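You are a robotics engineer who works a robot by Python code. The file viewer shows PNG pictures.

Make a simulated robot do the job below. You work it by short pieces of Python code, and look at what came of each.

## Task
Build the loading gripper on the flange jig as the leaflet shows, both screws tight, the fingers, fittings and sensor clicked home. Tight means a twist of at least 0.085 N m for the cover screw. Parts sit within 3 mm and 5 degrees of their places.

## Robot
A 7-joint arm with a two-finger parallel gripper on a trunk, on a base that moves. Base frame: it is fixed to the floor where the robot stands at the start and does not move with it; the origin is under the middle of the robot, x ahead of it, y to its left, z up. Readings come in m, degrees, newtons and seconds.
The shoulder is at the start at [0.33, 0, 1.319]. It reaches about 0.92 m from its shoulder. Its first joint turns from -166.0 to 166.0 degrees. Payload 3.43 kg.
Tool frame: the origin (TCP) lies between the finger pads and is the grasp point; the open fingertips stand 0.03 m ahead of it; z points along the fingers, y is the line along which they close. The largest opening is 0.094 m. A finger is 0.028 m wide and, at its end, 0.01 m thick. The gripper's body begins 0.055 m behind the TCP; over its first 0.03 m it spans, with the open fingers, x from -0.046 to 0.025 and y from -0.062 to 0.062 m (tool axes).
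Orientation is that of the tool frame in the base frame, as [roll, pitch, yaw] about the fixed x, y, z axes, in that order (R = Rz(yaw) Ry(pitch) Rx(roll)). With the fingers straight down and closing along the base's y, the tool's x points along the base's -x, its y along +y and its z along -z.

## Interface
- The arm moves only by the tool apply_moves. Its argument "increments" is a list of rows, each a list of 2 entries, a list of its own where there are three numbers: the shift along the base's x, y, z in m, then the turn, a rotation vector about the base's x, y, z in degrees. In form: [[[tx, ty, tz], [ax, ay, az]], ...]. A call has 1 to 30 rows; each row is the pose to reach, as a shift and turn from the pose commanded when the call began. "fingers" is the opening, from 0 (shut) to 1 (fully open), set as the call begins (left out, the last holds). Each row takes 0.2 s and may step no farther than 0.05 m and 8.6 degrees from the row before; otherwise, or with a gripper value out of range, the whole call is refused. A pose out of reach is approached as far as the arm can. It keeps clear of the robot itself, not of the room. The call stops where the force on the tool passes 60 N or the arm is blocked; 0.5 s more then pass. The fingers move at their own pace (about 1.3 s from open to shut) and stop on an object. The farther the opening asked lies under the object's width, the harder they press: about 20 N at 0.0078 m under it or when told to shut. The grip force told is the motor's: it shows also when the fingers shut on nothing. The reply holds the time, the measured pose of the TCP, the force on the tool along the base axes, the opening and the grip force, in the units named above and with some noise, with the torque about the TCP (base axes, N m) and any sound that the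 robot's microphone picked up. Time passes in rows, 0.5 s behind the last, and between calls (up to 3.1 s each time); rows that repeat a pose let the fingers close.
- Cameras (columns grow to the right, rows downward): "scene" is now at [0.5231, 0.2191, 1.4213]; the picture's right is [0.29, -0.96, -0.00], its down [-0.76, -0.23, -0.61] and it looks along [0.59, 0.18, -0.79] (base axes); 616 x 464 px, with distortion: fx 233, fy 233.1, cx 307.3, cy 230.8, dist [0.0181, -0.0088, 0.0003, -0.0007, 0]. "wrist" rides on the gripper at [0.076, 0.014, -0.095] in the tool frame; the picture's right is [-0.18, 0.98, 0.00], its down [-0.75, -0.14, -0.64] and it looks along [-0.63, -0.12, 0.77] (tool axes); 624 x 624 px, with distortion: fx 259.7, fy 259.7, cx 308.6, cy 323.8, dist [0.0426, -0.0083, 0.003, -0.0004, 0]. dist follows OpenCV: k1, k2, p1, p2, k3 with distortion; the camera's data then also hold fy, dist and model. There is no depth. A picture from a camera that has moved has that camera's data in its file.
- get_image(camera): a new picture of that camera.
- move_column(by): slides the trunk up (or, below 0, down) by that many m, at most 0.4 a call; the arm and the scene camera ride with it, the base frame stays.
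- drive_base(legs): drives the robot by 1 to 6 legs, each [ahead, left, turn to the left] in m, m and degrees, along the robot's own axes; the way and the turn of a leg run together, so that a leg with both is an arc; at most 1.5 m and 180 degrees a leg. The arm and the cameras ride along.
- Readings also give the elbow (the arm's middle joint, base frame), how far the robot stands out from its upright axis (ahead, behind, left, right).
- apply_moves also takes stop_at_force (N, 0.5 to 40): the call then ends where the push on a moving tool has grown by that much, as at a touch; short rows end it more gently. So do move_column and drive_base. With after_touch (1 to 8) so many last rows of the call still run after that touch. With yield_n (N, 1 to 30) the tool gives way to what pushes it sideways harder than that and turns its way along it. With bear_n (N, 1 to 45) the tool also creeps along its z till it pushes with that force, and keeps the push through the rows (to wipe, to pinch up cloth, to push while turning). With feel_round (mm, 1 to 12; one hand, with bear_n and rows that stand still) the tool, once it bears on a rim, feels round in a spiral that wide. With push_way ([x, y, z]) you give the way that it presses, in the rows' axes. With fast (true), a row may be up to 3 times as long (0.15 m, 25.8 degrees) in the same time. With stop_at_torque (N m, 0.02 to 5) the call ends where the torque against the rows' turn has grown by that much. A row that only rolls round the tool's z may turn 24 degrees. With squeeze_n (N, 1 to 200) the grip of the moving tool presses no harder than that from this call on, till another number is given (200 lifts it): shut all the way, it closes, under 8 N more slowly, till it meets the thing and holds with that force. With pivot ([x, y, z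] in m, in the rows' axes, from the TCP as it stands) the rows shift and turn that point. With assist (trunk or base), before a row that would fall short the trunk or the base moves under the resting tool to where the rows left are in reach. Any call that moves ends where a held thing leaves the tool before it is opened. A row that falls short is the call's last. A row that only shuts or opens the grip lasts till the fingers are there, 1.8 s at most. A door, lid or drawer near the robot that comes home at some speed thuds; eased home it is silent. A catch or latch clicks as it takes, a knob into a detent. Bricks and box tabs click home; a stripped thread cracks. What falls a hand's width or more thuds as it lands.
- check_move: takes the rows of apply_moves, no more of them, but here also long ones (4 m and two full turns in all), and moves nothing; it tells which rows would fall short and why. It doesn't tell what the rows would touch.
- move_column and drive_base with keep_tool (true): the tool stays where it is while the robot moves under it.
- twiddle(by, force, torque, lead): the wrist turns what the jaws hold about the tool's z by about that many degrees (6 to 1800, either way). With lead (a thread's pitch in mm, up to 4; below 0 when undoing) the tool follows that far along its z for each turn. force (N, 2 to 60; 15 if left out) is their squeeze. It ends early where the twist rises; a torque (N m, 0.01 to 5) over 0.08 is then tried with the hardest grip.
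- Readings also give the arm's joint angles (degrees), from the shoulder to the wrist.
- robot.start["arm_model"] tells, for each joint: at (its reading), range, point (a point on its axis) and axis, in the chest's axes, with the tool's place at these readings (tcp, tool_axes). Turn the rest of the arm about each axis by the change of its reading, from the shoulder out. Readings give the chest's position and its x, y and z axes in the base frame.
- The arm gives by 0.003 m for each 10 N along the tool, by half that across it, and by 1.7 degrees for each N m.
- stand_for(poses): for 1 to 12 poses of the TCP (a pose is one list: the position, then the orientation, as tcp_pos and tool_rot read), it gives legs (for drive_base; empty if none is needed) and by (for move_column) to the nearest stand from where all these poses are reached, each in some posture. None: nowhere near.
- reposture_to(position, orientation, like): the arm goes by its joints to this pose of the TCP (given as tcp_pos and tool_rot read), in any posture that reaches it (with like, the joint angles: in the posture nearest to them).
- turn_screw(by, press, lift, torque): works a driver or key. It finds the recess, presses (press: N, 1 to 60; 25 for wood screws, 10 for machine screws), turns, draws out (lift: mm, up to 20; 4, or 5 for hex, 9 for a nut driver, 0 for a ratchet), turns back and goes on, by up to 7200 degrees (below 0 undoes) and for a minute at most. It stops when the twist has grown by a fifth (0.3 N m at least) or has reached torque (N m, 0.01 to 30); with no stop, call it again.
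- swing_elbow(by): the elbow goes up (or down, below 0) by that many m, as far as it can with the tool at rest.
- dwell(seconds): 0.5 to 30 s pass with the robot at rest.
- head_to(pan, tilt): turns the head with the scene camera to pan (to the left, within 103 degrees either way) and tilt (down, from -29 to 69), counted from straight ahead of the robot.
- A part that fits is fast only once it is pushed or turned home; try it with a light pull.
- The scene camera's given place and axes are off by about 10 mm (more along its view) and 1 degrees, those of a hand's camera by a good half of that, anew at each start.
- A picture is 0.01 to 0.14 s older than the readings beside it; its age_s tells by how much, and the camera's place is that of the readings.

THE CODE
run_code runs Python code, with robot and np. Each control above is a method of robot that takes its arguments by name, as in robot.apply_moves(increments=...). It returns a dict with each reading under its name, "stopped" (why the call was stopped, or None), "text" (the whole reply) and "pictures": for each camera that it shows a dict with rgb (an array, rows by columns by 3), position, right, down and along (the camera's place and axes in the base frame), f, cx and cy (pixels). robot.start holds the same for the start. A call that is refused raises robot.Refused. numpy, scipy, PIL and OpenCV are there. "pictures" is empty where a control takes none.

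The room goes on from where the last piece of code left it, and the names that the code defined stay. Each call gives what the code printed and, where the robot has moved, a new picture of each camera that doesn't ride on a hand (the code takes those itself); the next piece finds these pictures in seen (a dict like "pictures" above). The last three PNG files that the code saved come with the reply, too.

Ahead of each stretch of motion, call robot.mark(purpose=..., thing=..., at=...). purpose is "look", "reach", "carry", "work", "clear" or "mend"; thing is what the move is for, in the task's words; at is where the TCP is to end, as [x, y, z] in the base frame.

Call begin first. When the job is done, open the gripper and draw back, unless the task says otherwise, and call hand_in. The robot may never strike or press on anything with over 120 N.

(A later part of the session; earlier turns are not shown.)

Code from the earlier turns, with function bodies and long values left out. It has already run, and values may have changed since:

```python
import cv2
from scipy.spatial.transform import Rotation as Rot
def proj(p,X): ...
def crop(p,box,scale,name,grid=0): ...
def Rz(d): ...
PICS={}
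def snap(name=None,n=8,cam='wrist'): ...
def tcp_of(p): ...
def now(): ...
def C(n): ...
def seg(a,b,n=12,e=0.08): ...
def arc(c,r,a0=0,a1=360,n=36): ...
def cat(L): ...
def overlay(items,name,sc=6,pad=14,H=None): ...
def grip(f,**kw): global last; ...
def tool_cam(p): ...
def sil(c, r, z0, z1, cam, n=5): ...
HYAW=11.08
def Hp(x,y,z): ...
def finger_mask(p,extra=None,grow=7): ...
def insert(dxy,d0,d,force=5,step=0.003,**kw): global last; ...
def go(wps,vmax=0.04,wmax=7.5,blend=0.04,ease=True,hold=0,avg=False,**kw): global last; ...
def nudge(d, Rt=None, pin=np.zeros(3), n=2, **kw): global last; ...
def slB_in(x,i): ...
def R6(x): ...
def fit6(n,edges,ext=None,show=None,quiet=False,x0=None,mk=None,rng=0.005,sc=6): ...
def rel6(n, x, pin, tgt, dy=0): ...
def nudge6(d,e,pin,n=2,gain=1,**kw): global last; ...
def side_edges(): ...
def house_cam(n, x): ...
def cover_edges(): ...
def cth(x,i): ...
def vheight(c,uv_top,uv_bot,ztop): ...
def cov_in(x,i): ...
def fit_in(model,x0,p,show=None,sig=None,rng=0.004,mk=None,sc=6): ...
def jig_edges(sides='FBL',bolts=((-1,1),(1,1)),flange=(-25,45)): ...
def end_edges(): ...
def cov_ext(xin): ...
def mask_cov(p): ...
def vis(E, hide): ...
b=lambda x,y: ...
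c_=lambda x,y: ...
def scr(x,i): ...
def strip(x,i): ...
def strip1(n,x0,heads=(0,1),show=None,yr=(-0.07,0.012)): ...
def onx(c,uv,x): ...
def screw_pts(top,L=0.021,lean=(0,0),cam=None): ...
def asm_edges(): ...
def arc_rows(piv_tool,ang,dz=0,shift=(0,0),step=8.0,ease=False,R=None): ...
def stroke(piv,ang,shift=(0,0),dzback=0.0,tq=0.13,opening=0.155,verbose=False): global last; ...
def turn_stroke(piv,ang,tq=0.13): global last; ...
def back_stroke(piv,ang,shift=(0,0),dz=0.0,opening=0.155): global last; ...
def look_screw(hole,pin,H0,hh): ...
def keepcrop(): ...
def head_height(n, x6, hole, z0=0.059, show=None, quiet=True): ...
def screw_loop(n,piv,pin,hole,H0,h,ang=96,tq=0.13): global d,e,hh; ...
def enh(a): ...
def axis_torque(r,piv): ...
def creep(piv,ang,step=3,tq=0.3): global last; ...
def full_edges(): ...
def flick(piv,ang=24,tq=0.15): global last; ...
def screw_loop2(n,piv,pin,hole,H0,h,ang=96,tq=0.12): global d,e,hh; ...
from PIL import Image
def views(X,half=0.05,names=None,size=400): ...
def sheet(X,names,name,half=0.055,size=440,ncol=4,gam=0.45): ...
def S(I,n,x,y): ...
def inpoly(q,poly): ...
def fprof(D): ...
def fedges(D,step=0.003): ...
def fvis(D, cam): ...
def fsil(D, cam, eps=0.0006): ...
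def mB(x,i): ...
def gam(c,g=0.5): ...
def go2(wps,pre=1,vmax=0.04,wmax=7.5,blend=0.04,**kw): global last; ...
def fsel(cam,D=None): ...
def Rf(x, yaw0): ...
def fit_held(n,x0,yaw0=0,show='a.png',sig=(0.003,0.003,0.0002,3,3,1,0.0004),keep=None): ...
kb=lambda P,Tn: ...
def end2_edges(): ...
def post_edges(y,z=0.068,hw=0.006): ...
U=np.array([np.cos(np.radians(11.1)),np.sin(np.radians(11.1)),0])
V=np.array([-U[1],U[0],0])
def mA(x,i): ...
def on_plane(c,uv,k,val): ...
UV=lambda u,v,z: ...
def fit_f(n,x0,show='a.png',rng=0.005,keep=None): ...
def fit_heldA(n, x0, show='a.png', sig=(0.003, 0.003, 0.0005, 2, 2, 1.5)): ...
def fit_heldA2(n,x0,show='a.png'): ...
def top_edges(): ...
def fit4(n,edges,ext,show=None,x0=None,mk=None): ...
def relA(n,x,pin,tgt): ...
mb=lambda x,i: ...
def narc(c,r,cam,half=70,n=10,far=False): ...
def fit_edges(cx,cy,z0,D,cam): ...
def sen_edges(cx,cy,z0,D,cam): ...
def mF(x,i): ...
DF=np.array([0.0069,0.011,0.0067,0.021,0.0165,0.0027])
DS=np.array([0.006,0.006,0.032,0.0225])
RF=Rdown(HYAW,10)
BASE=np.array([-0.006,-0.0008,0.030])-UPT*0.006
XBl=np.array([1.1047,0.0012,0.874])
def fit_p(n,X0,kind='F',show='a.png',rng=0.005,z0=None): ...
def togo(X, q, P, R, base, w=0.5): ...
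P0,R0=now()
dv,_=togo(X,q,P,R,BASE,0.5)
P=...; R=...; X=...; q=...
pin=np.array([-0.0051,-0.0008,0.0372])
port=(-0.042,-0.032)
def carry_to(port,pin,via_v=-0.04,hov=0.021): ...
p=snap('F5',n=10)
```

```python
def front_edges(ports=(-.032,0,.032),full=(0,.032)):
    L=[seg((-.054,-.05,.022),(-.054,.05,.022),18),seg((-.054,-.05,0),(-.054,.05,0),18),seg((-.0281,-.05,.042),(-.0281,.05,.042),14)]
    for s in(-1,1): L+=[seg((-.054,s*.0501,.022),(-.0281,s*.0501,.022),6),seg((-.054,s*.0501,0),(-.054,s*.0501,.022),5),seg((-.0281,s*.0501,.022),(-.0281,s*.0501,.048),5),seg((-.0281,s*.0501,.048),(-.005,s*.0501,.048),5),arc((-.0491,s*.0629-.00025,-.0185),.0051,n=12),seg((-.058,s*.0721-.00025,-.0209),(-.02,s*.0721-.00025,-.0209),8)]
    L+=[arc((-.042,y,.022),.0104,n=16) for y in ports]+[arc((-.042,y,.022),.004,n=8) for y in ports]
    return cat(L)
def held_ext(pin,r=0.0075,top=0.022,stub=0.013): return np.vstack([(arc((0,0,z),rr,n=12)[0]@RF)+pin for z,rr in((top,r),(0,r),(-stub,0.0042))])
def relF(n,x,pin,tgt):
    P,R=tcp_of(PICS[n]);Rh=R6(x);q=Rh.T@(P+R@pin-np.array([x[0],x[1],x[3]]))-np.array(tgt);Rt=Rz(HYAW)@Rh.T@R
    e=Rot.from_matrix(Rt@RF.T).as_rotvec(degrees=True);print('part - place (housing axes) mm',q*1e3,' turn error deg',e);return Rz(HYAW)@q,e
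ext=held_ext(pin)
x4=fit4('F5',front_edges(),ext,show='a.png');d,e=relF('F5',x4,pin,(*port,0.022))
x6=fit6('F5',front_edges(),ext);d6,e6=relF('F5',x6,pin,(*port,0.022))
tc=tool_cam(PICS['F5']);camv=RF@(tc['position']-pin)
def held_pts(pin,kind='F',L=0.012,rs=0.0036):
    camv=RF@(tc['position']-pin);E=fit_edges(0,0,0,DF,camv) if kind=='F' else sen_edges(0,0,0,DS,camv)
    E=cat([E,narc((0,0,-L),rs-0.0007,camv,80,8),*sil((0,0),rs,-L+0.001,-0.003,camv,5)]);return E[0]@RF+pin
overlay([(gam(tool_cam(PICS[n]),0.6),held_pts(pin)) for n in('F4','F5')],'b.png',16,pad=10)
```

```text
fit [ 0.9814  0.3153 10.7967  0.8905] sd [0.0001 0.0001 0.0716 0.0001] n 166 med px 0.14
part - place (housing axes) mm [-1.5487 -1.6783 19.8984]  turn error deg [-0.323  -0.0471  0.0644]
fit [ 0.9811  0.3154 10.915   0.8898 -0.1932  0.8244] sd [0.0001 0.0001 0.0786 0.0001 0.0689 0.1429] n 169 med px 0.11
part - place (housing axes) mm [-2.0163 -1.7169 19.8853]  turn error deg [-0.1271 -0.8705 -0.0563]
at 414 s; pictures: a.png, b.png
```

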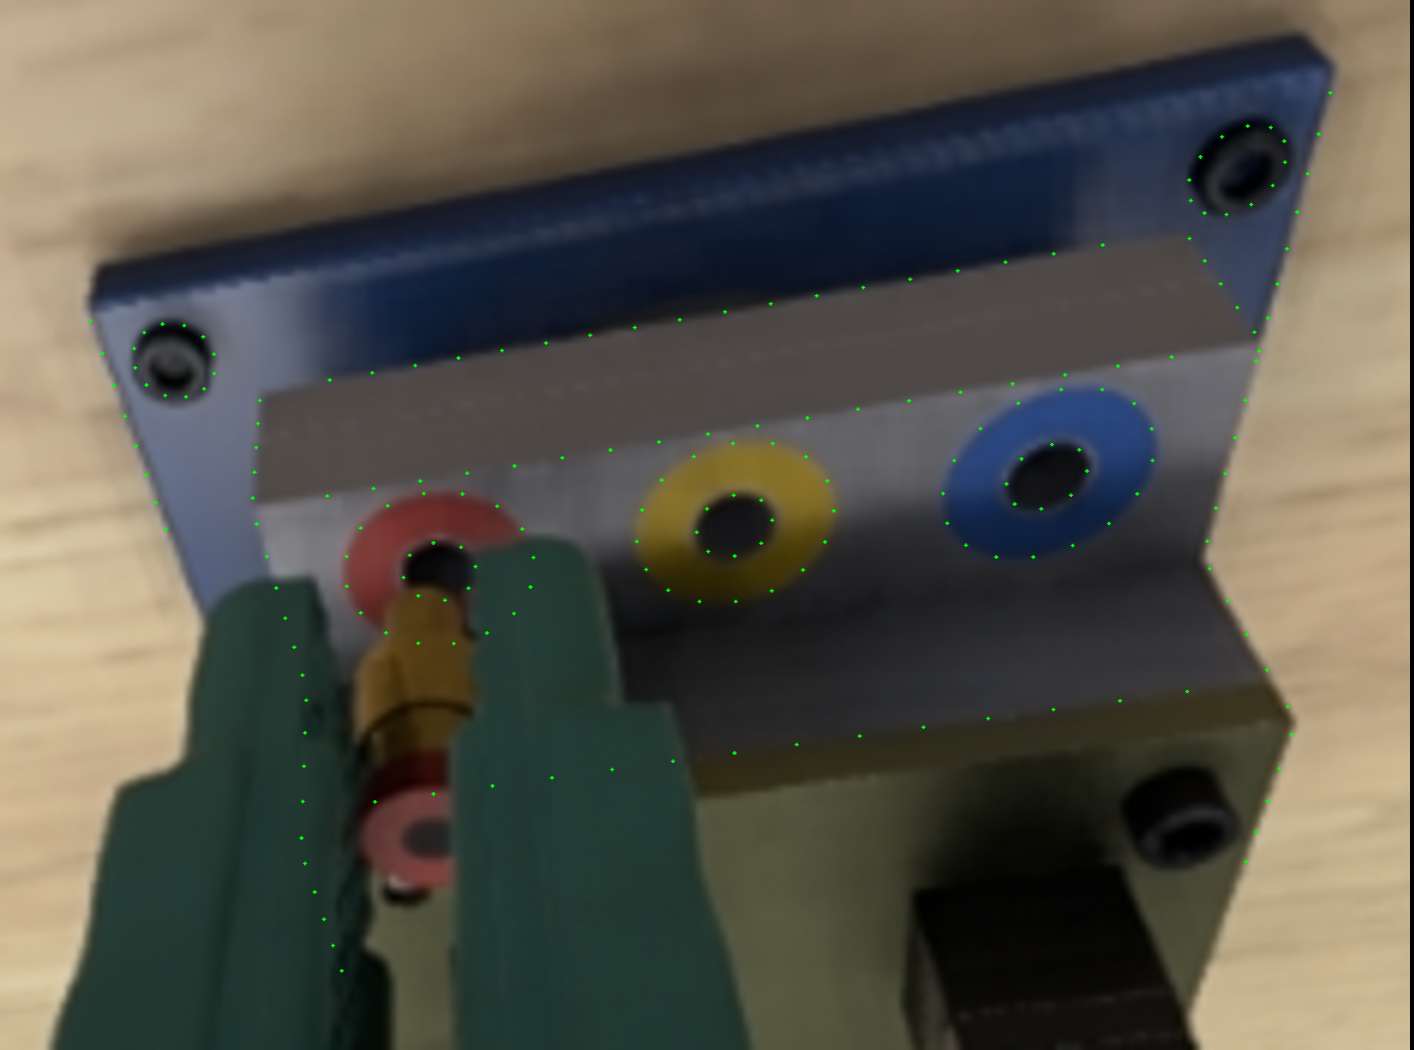

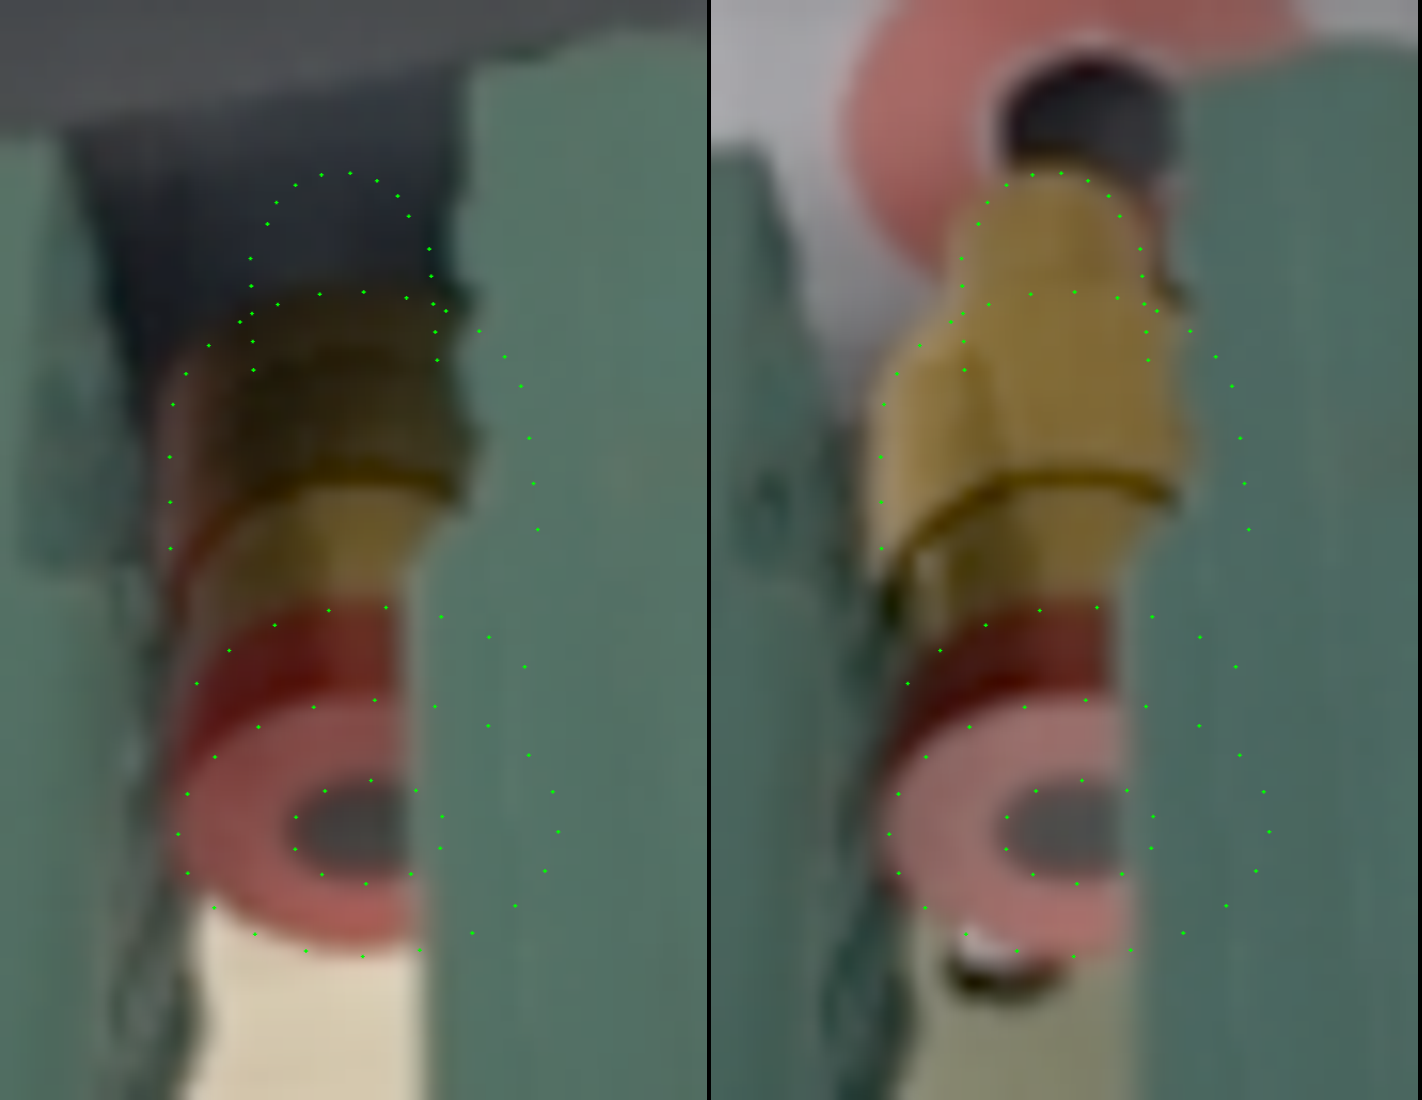

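```python
pin=np.array([-0.005,-0.0009,0.0373])
d,e=relF('F5',x4,pin,(*port,0.022))
nudge6(-d*[.72,.72,0]+[0,0,-0.0045],e*0,pin)
def look_port(n,port,pin,ports=(-.032,0,.032),ext=None,show='a.png',mk=None):
    p=snap(n,n=10);ext=held_ext(pin) if ext is None else ext
    x4=fit4(n,front_edges(ports),ext,mk=mk);d,e=relF(n,x4,pin,(*port,0.022))
    crop(gam(p,0.7),(250,230,390,350),8,show);return d,e,x4
d,e,x4=look_port('F6',port,pin)
```

```text
part - place (housing axes) mm [-1.6298 -1.7791 19.7831]  turn error deg [-0.323  -0.0471  0.0644]
{'time_s': 415.0, 'tcp_pos': [0.9364, 0.2763, 0.9626], 'tool_rot': [-179.7, 10.1, -168.9], 'force': [0.1, 0.7, -0.2], 'ft_torque': [-0.02, -0.02, 0.0], 'finger_gap': 0.0129, 'grip_force': 19.6, 'joint angles': [-7.8, 79.1, 111.8, 129.6, -58.8, -86.2, -125.5], 'stopped': None}
  >> joints allow a turn about the tool's z of: [330.0, -70.0]
fit [ 0.9828  0.3138 10.7175  0.8886] sd [0.0001 0.0001 0.072  0.0001] n 159 med px 0.19
part - place (housing axes) mm [-0.0716  0.8767 14.9082]  turn error deg [-0.4026 -0.1424  0.0836]
at 415 s; pictures: scene, a.png
```

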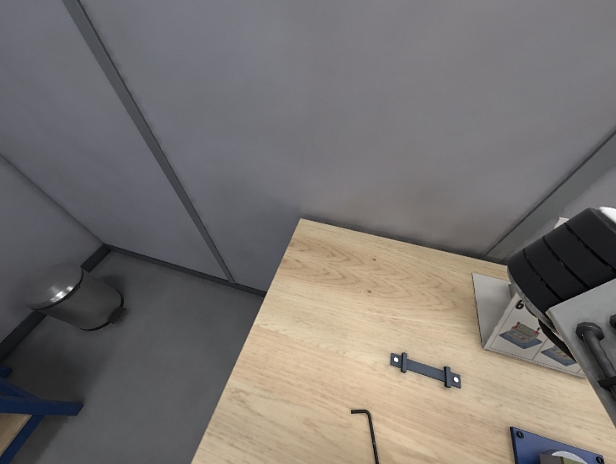

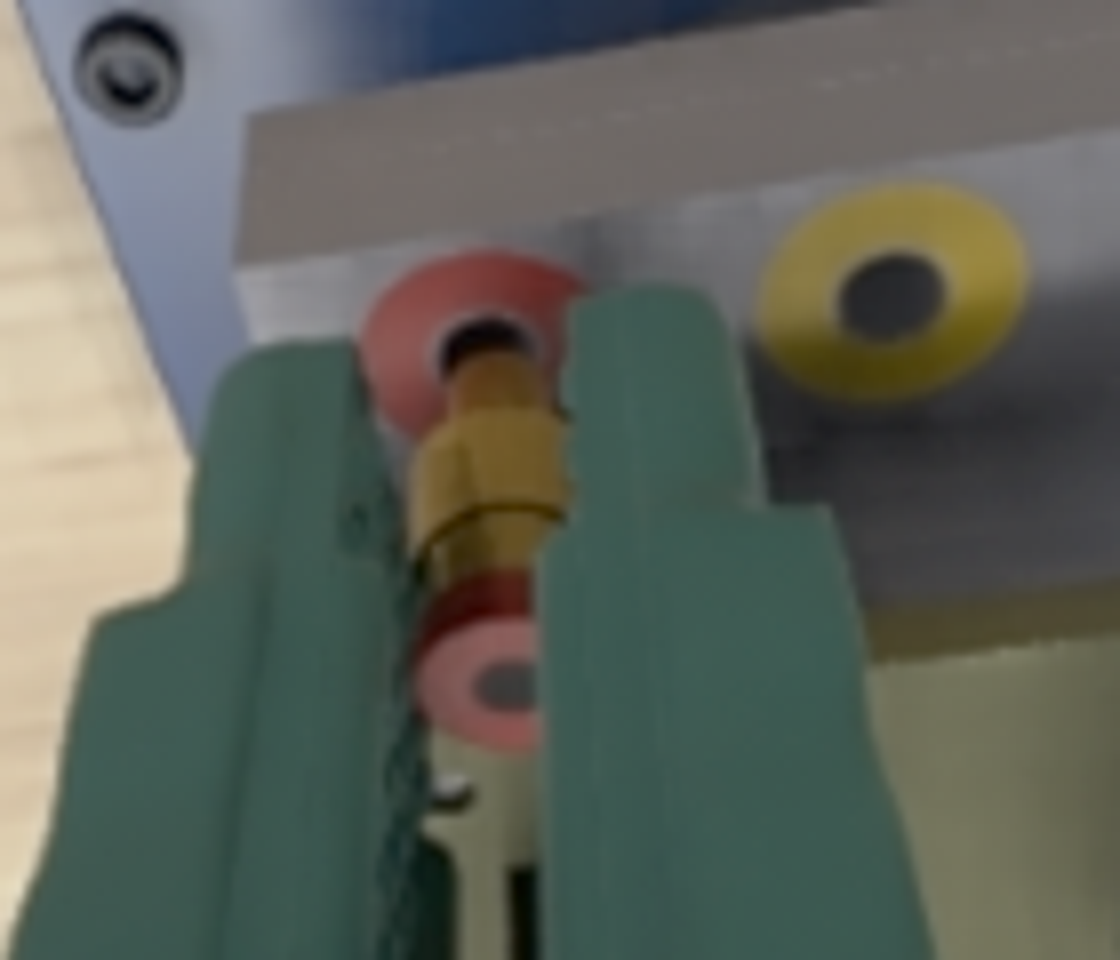

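```python
insert(-d[:2]*0.6,0.001,0.017,force=5,step=0.002)
d,e,x4=look_port('F7',port,pin)
```

```text
{'time_s': 417.1, 'tcp_pos': [0.9358, 0.2757, 0.9477], 'tool_rot': [-179.7, 10.2, -169.0], 'force': [-1.4, -1.3, 3.9], 'ft_torque': [-0.02, 0.02, -0.02], 'finger_gap': 0.0129, 'grip_force': 20.1, 'joint angles': [-7.5, 77.9, 114.0, 127.9, -56.7, -84.8, -125.3], 'stopped': None}
  >> joints allow a turn about the tool's z of: [330.0, -80.0]
  >> heard: snap
  moved mm [  0.0812   0.873  -13.7935] at [0.9359 0.2753 0.9476]
fit [ 0.9819  0.3158 10.8943  0.89  ] sd [0.0001 0.0001 0.071  0.0001] n 149 med px 0.15
part - place (housing axes) mm [ 0.5812 -0.2519 -0.2395]  turn error deg [-0.3757 -0.2071  0.0523]
at 417 s; pictures: scene, a.png
```

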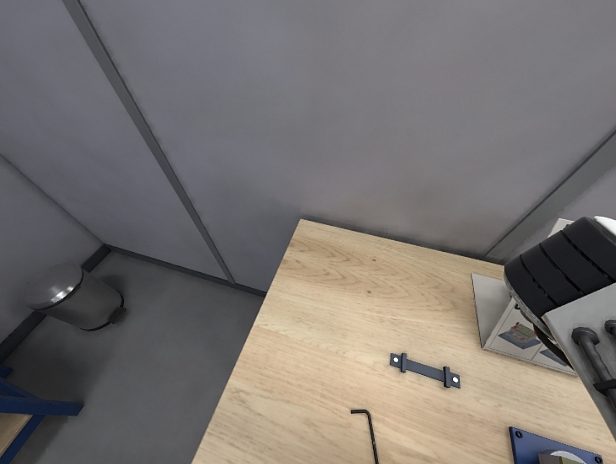

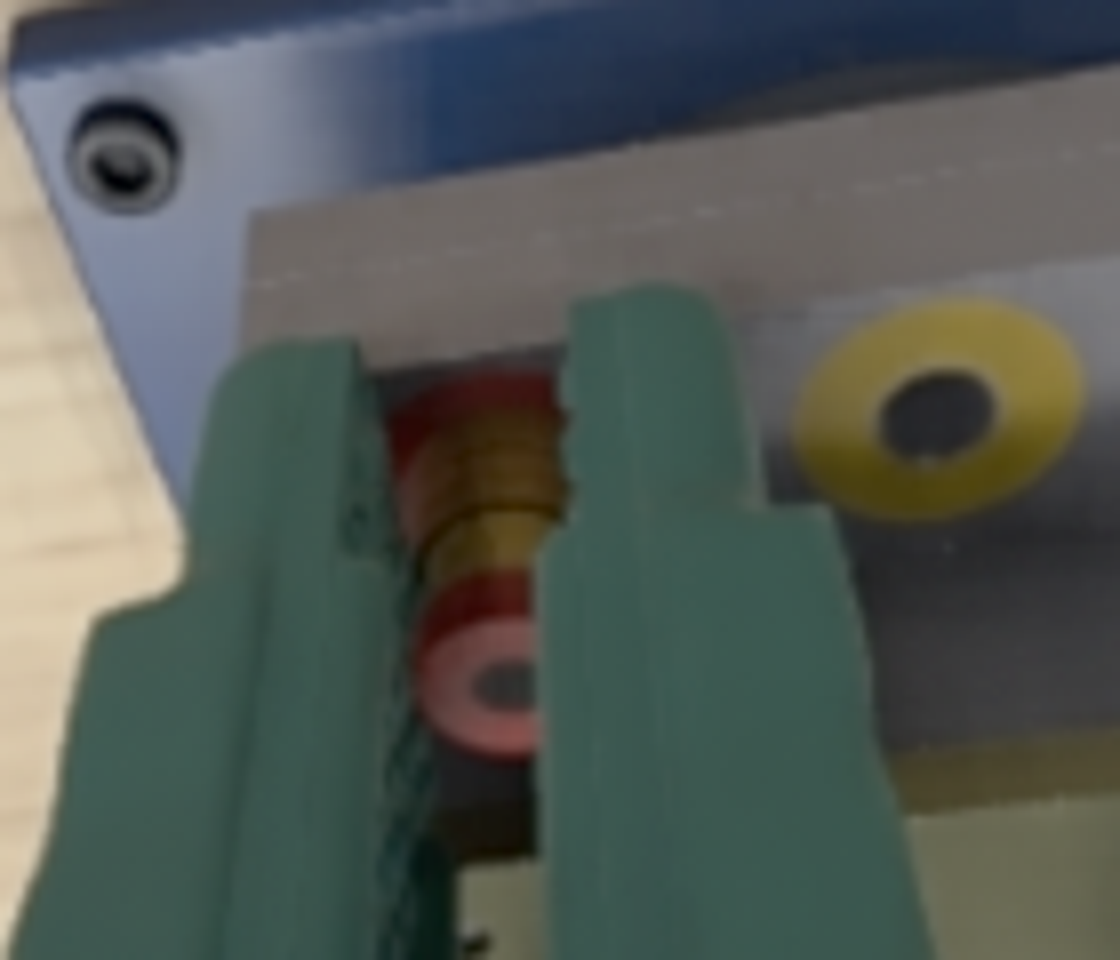

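```python
GBl=XBl+[0.001,0,0]-RF@BASE
P,R=now()
wps=[(P+[0,0,0.03],R),(UV(1.0,-0.04,0.982),RF),(GBl+[-0.002,0.01,0.058],RF),(GBl+[0,0,0.024],RF)]
robot.mark(purpose='reach',thing='blue fitting',at=GBl.tolist())
go2(wps,vmax=0.04,blend=0.022,fingers=0.28)
p=snap('G1',n=10);X,q,P,R=fit_p('G1',XBl);dv,_=togo(X,q,P,R,BASE,0.5);print('to go',dv*1e3)
```

```text
{'time_s': 420.9, 'tcp_pos': [1.0985, -0.0004, 0.9321], 'tool_rot': [179.8, 9.9, -168.7], 'force': [-1.0, 0.0, 0.1], 'ft_torque': [-0.02, 0.0, 0.02], 'finger_gap': 0.0269, 'grip_force': 0.1, 'joint angles': [31.6, 74.5, 95.4, 57.5, -69.5, -77.7, -92.3], 'stopped': None}
  >> joints allow a turn about the tool's z of: [260.0, -80.0]
  at [ 1.0952 -0.0011  0.9334] err mm [ 0.5215 -0.9586  0.8545] rot err [0.0175 0.2041 0.3368]
fit [ 1.104   0.0006 -0.0002  0.8738] sd [0.0003 0.0001 0.0001 0.0003] n 94 med px 0.1
shoulder in tool mm [ 1.2977 -0.1635 60.2368]
to go [ -2.1928   0.2432 -24.9265]
at 421 s; pictures: scene, a.png
```

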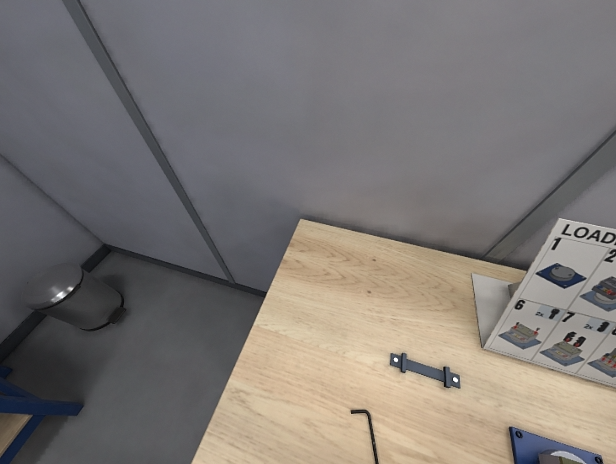

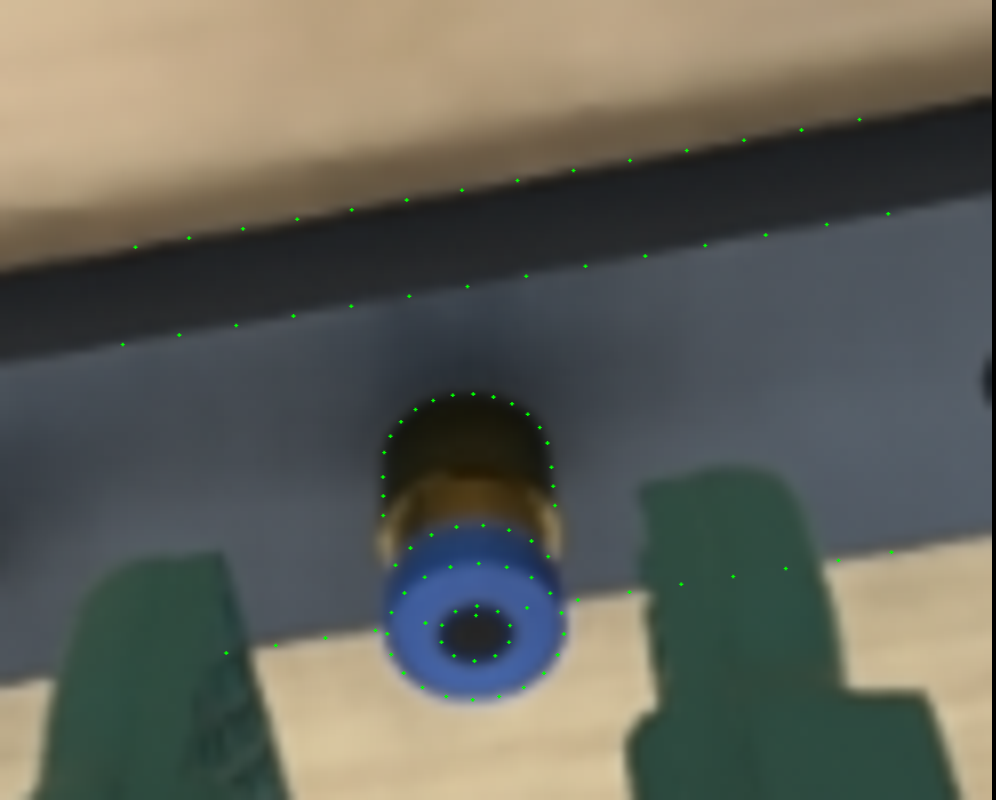

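```python
P0,R0=now();go([(P0+dv*[0.1,0.3,1],R0)],vmax=0.012)
p=snap('G2',n=10);X,q,P,R=fit_p('G2',X);dv,_=togo(X,q,P,R,BASE,0.5);t=Rz(-HYAW)@dv;print('to go',t*1e3)
if abs(t[1])<0.0012 and -0.0022<t[0]<0.002 and abs(t[2])<0.002:
    grip(0.0);p=snap('G3',n=10);X,q,P,R=fit_p('G3',X,show='b.png')
```

```text
{'time_s': 421.9, 'tcp_pos': [1.0964, -0.0009, 0.9089], 'tool_rot': [179.9, 9.9, -168.7], 'force': [-0.6, 0.6, 0.1], 'ft_torque': [0.0, 0.01, 0.04], 'finger_gap': 0.0269, 'grip_force': 0.1, 'joint angles': [32.5, 72.2, 95.5, 55.2, -67.9, -75.7, -91.7], 'stopped': None}
  >> joints allow a turn about the tool's z of: [260.0, -80.0]
  at [ 1.094  -0.0006  0.9073] err mm [-0.892   0.4573 -1.1751] rot err [ 0.0969 -0.0562 -0.1272]
fit [1.1051 0.0012 0.     0.8729] sd [0.0003 0.0001 0.0001 0.0003] n 83 med px 0.11
shoulder in tool mm [-5.0973 -0.5208 35.7226]
to go [-0.3701  0.3433  0.7403]
{'time_s': 422.9, 'tcp_pos': [1.0969, -0.0008, 0.9084], 'tool_rot': [179.9, 9.9, -168.7], 'force': [0.1, -0.5, -0.2], 'ft_torque': [-0.02, 0.0, 0.0], 'finger_gap': 0.0131, 'grip_force': 20.0, 'joint angles': [32.5, 72.2, 95.5, 55.1, -67.9, -75.7, -91.6], 'stopped': None}
  >> mean force: [0.08, -0.27, -0.08]
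  >> joints allow a turn about the tool's z of: [260.0, -80.0]
fit [ 1.1057  0.0008 -0.0002  0.8723] sd [0.0004 0.0001 0.0002 0.0004] n 54 med px 0.11
shoulder in tool mm [-5.0599 -1.0651 35.8092]
at 423 s; pictures: scene, a.png, b.png
```

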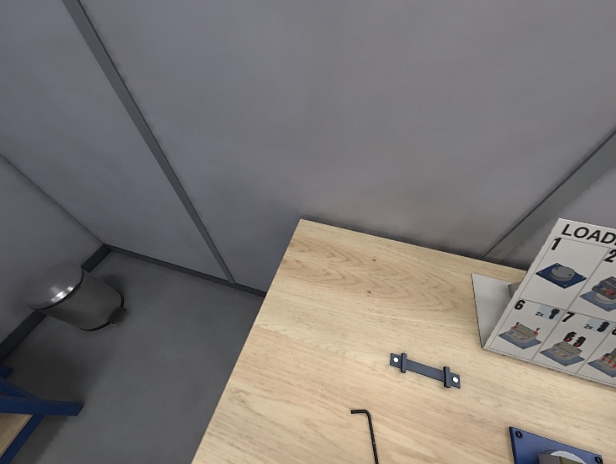

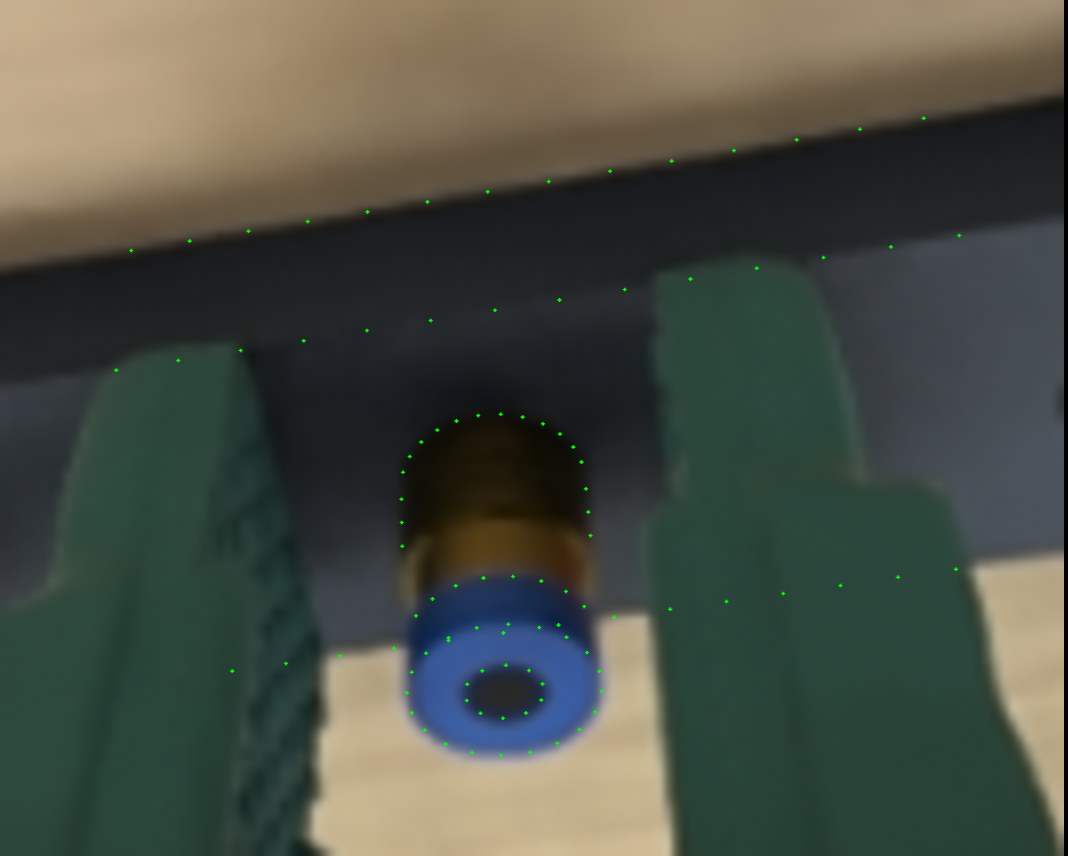

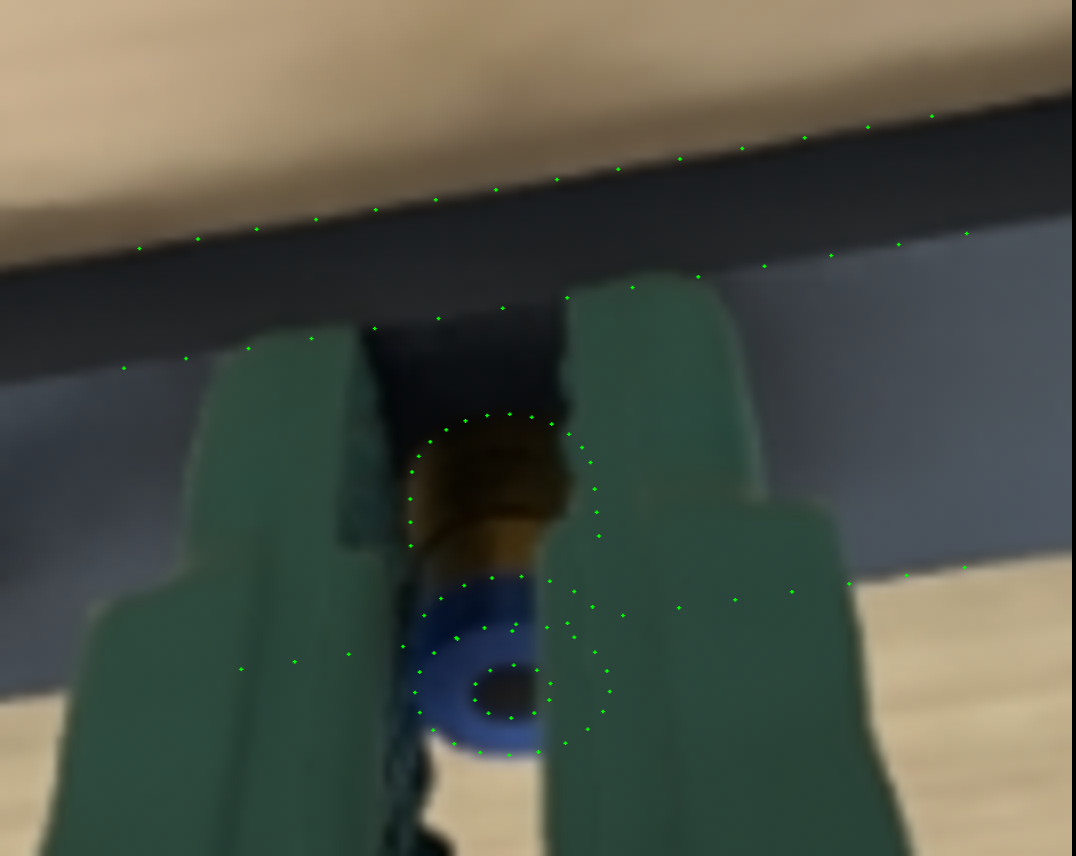

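```python
pin=np.array([-0.005,-0.001,0.0357]);port=(-0.042,0.032)
P,R=now();T1=Hp(*port,0.022+0.019)-RF@pin
wps=[(P+[0,0,0.04],R),(UV(0.985,-0.03,0.992),RF),(T1-U*0.007-V*0.03+[0,0,0.026],RF),(T1+[0,0,0.015],RF),(T1,RF)]
robot.mark(purpose='carry',thing='blue fitting',at=(Hp(*port,0.022)-RF@pin).tolist())
go(wps,vmax=0.038,blend=0.025,avg=True)
p=snap('G4',n=10)
def port_mask(n,ext,others=()):
    mk=finger_mask(PICS[n],ext);c=C(n)
    for y,top in others:
        pts=np.vstack([arc((0,0,z),0.009,n=12)[0] for z in(0,top)])+Hp(-0.042,y,0.022);cv2.fillConvexPoly(mk,cv2.convexHull(np.int32(proj(c,pts))),0)
    return mk
ext=held_ext(pin);x4=fit4('G4',front_edges(),ext,show='a.png',mk=port_mask('G4',ext,[(-0.032,0.022)]));d,e=relF('G4',x4,pin,(*port,0.022))
overlay([(gam(tool_cam(PICS[n]),0.6),held_pts(pin,L=0.0125,rs=0.0039)) for n in('G3','G4')],'b.png',16,pad=10)
```

```text
{'time_s': 426.1, 'tcp_pos': [0.9207, 0.3368, 0.9633], 'tool_rot': [179.9, 9.9, -168.7], 'force': [0.1, 0.7, -0.4], 'ft_torque': [0.02, 0.02, 0.04], 'finger_gap': 0.0131, 'grip_force': 19.5, 'joint angles': [-17.1, 81.2, 117.0, 137.3, -55.6, -84.7, -125.2], 'stopped': None}
  >> joints allow a turn about the tool's z of: [330.0, -80.0]
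  at [0.9201 0.336  0.9632] err mm [-2.6364 -1.1885 -2.0897] rot err [0.1262 0.1829 0.3034]
fit [ 0.9812  0.315  10.9329  0.8904] sd [0.0001 0.0001 0.0745 0.0001] n 133 med px 0.14
part - place (housing axes) mm [-3.0331 -0.6407 16.5152]  turn error deg [0.126  0.1831 0.4506]
at 426 s; pictures: scene, a.png, b.png
```

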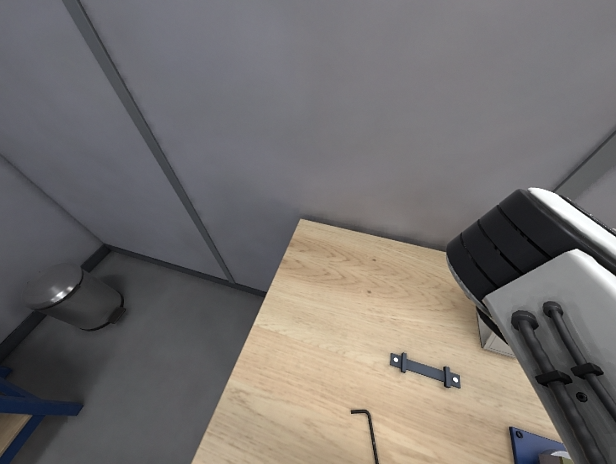

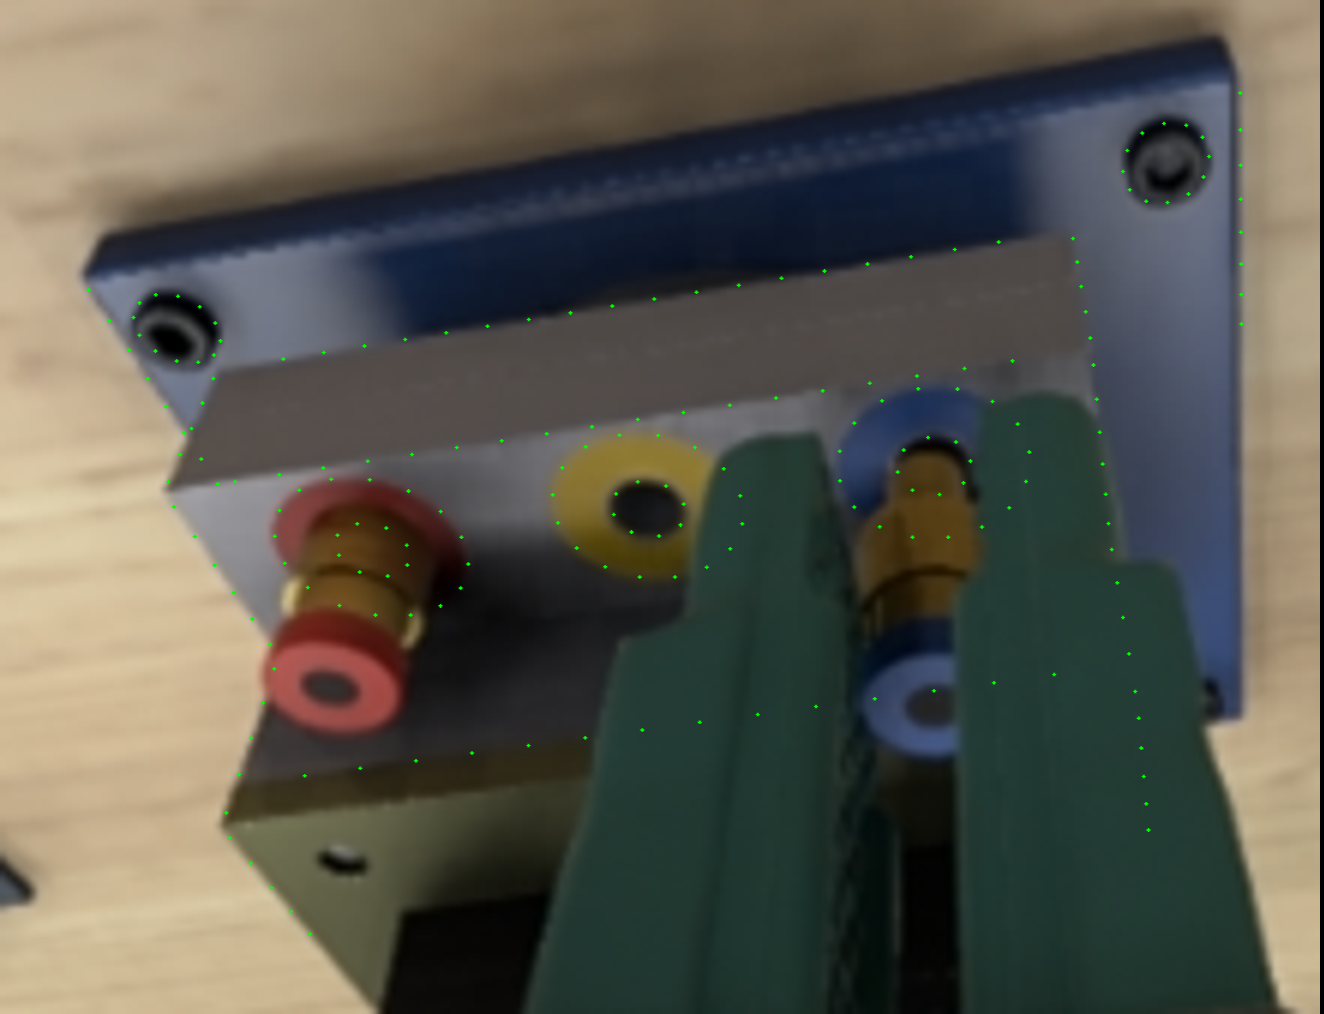

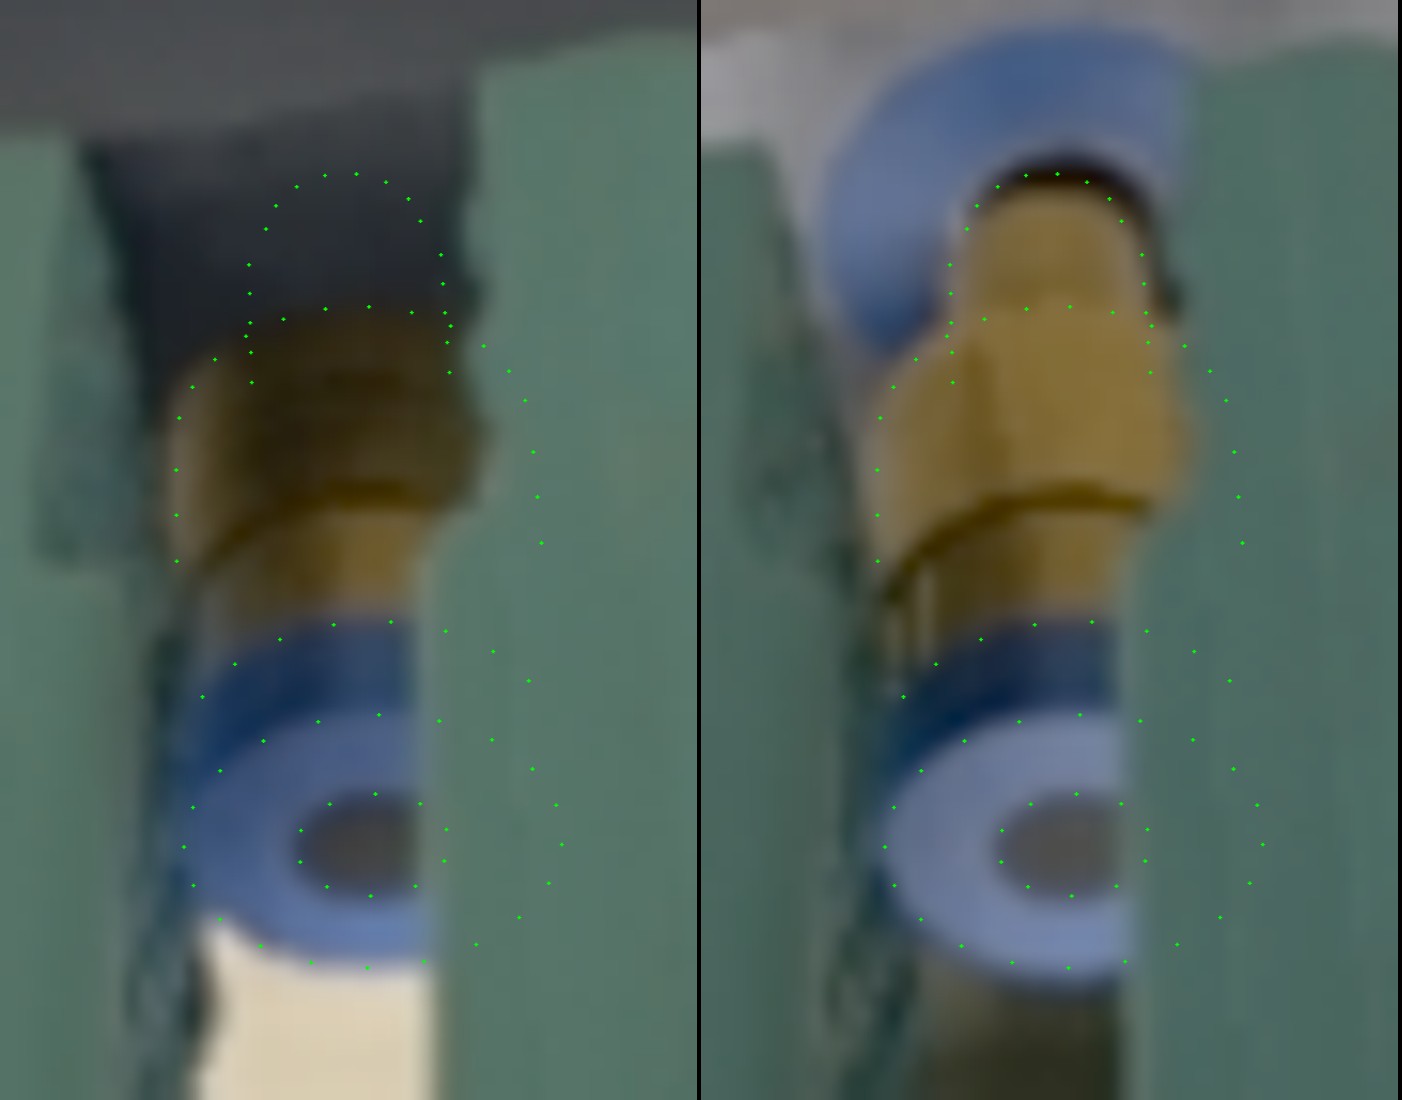

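```python
nudge6(-d*[.75,.6,0]+[0,0,-0.0012],e*0,pin)
p=snap('G5',n=10);x4=fit4('G5',front_edges(),ext,mk=port_mask('G5',ext,[(-0.032,0.022)]));d,e=relF('G5',x4,pin,(*port,0.022))
crop(gam(p,0.7),(250,230,390,350),8,'a.png')
```

```text
{'time_s': 427.0, 'tcp_pos': [0.9235, 0.3378, 0.9608], 'tool_rot': [179.9, 9.9, -168.7], 'force': [-0.1, -0.3, -0.5], 'ft_torque': [0.01, -0.01, 0.0], 'finger_gap': 0.0131, 'grip_force': 19.8, 'joint angles': [-17.1, 81.8, 117.5, 136.9, -55.6, -83.7, -125.1], 'stopped': None}
  >> joints allow a turn about the tool's z of: [330.0, -80.0]
fit [ 0.9828  0.315  10.8636  0.8901] sd [0.0001 0.0001 0.078  0.0001] n 134 med px 0.17
part - place (housing axes) mm [-0.3779 -0.0068 15.3084]  turn error deg [0.127  0.23   0.5296]
at 427 s; pictures: scene, a.png
```

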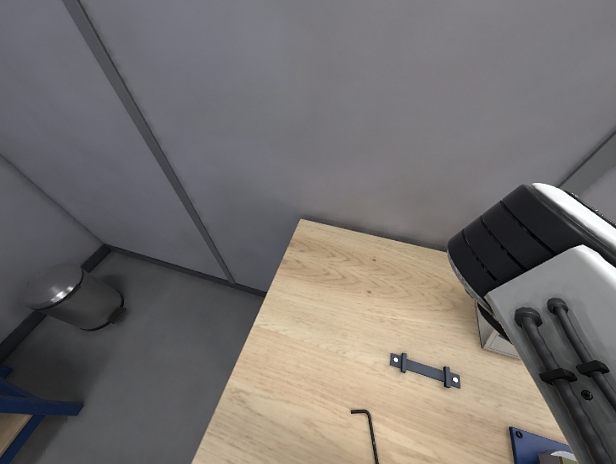

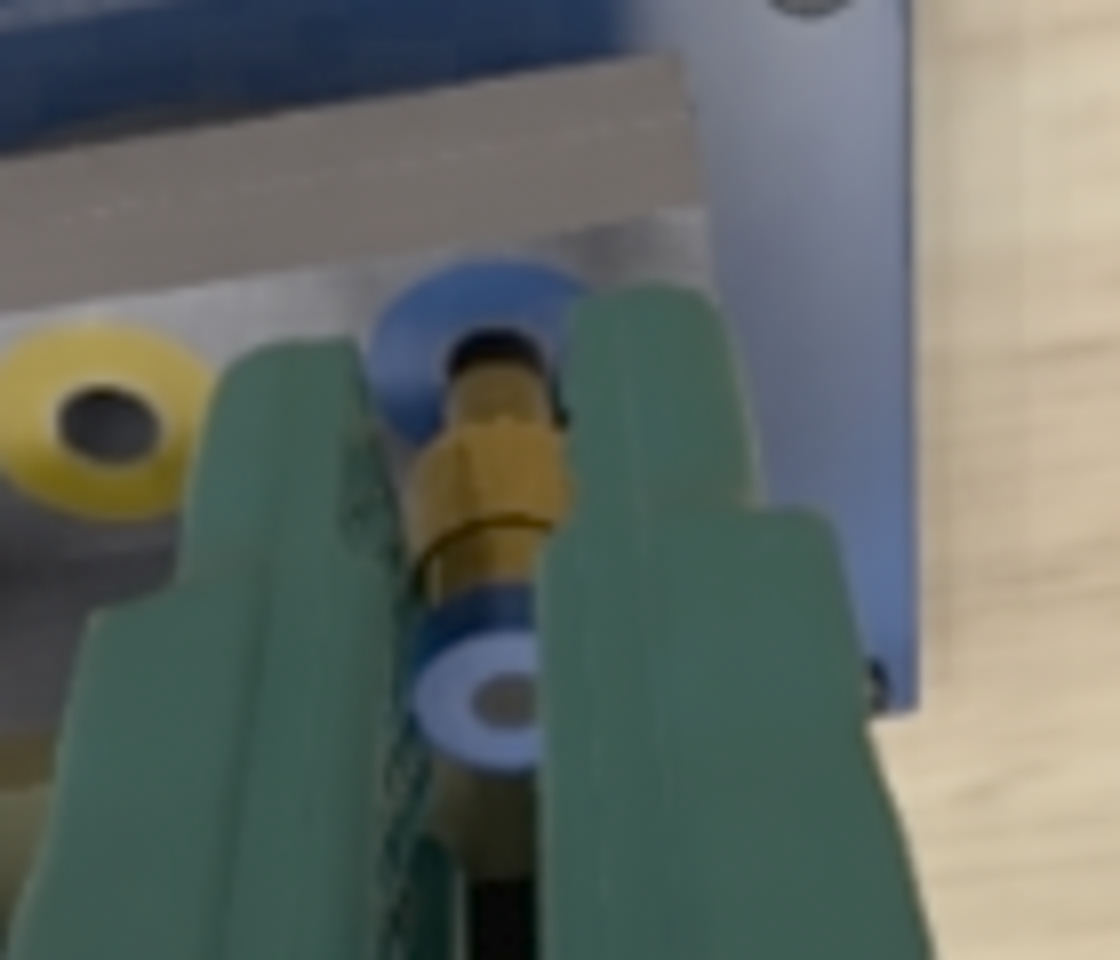

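```python
insert(-d[:2]*0.7,0.001,0.0178,force=7,step=0.002)
p=snap('G6',n=10);x4=fit4('G6',front_edges(),ext,mk=port_mask('G6',ext,[(-0.032,0.022)]));d,e=relF('G6',x4,pin,(*port,0.022))
crop(gam(p,0.7),(220,230,390,350),8,'a.png')
```

```text
{'time_s': 428.9, 'tcp_pos': [0.9247, 0.3383, 0.9555], 'tool_rot': [179.9, 9.9, -168.7], 'force': [0.3, -1.8, -0.7], 'ft_torque': [-0.02, 0.0, -0.04], 'finger_gap': 0.0131, 'grip_force': 19.2, 'joint angles': [-17.3, 81.2, 118.3, 136.3, -54.6, -83.3, -124.6], 'stopped': "stopped in row 7: the force on the tool changed by as much as was asked; the commanded pose now lies on the row's line, as far along as the tool got"}
  >> joints allow a turn about the tool's z of: [330.0, -80.0]
  >> stopped in row 7: the force on the tool changed by as much as was asked; the commanded pose now lies on the row's line, as far along as the tool got
  moved mm [-0.0148  1.2495 -6.7907] at [0.9242 0.3384 0.9549]
fit [ 0.982   0.3156 10.9638  0.8901] sd [0.0001 0.0001 0.0778 0.0001] n 133 med px 0.17
part - place (housing axes) mm [0.7237 0.3972 8.5484]  turn error deg [-0.0042  0.0311  0.3252]
at 429 s; pictures: scene, a.png
```

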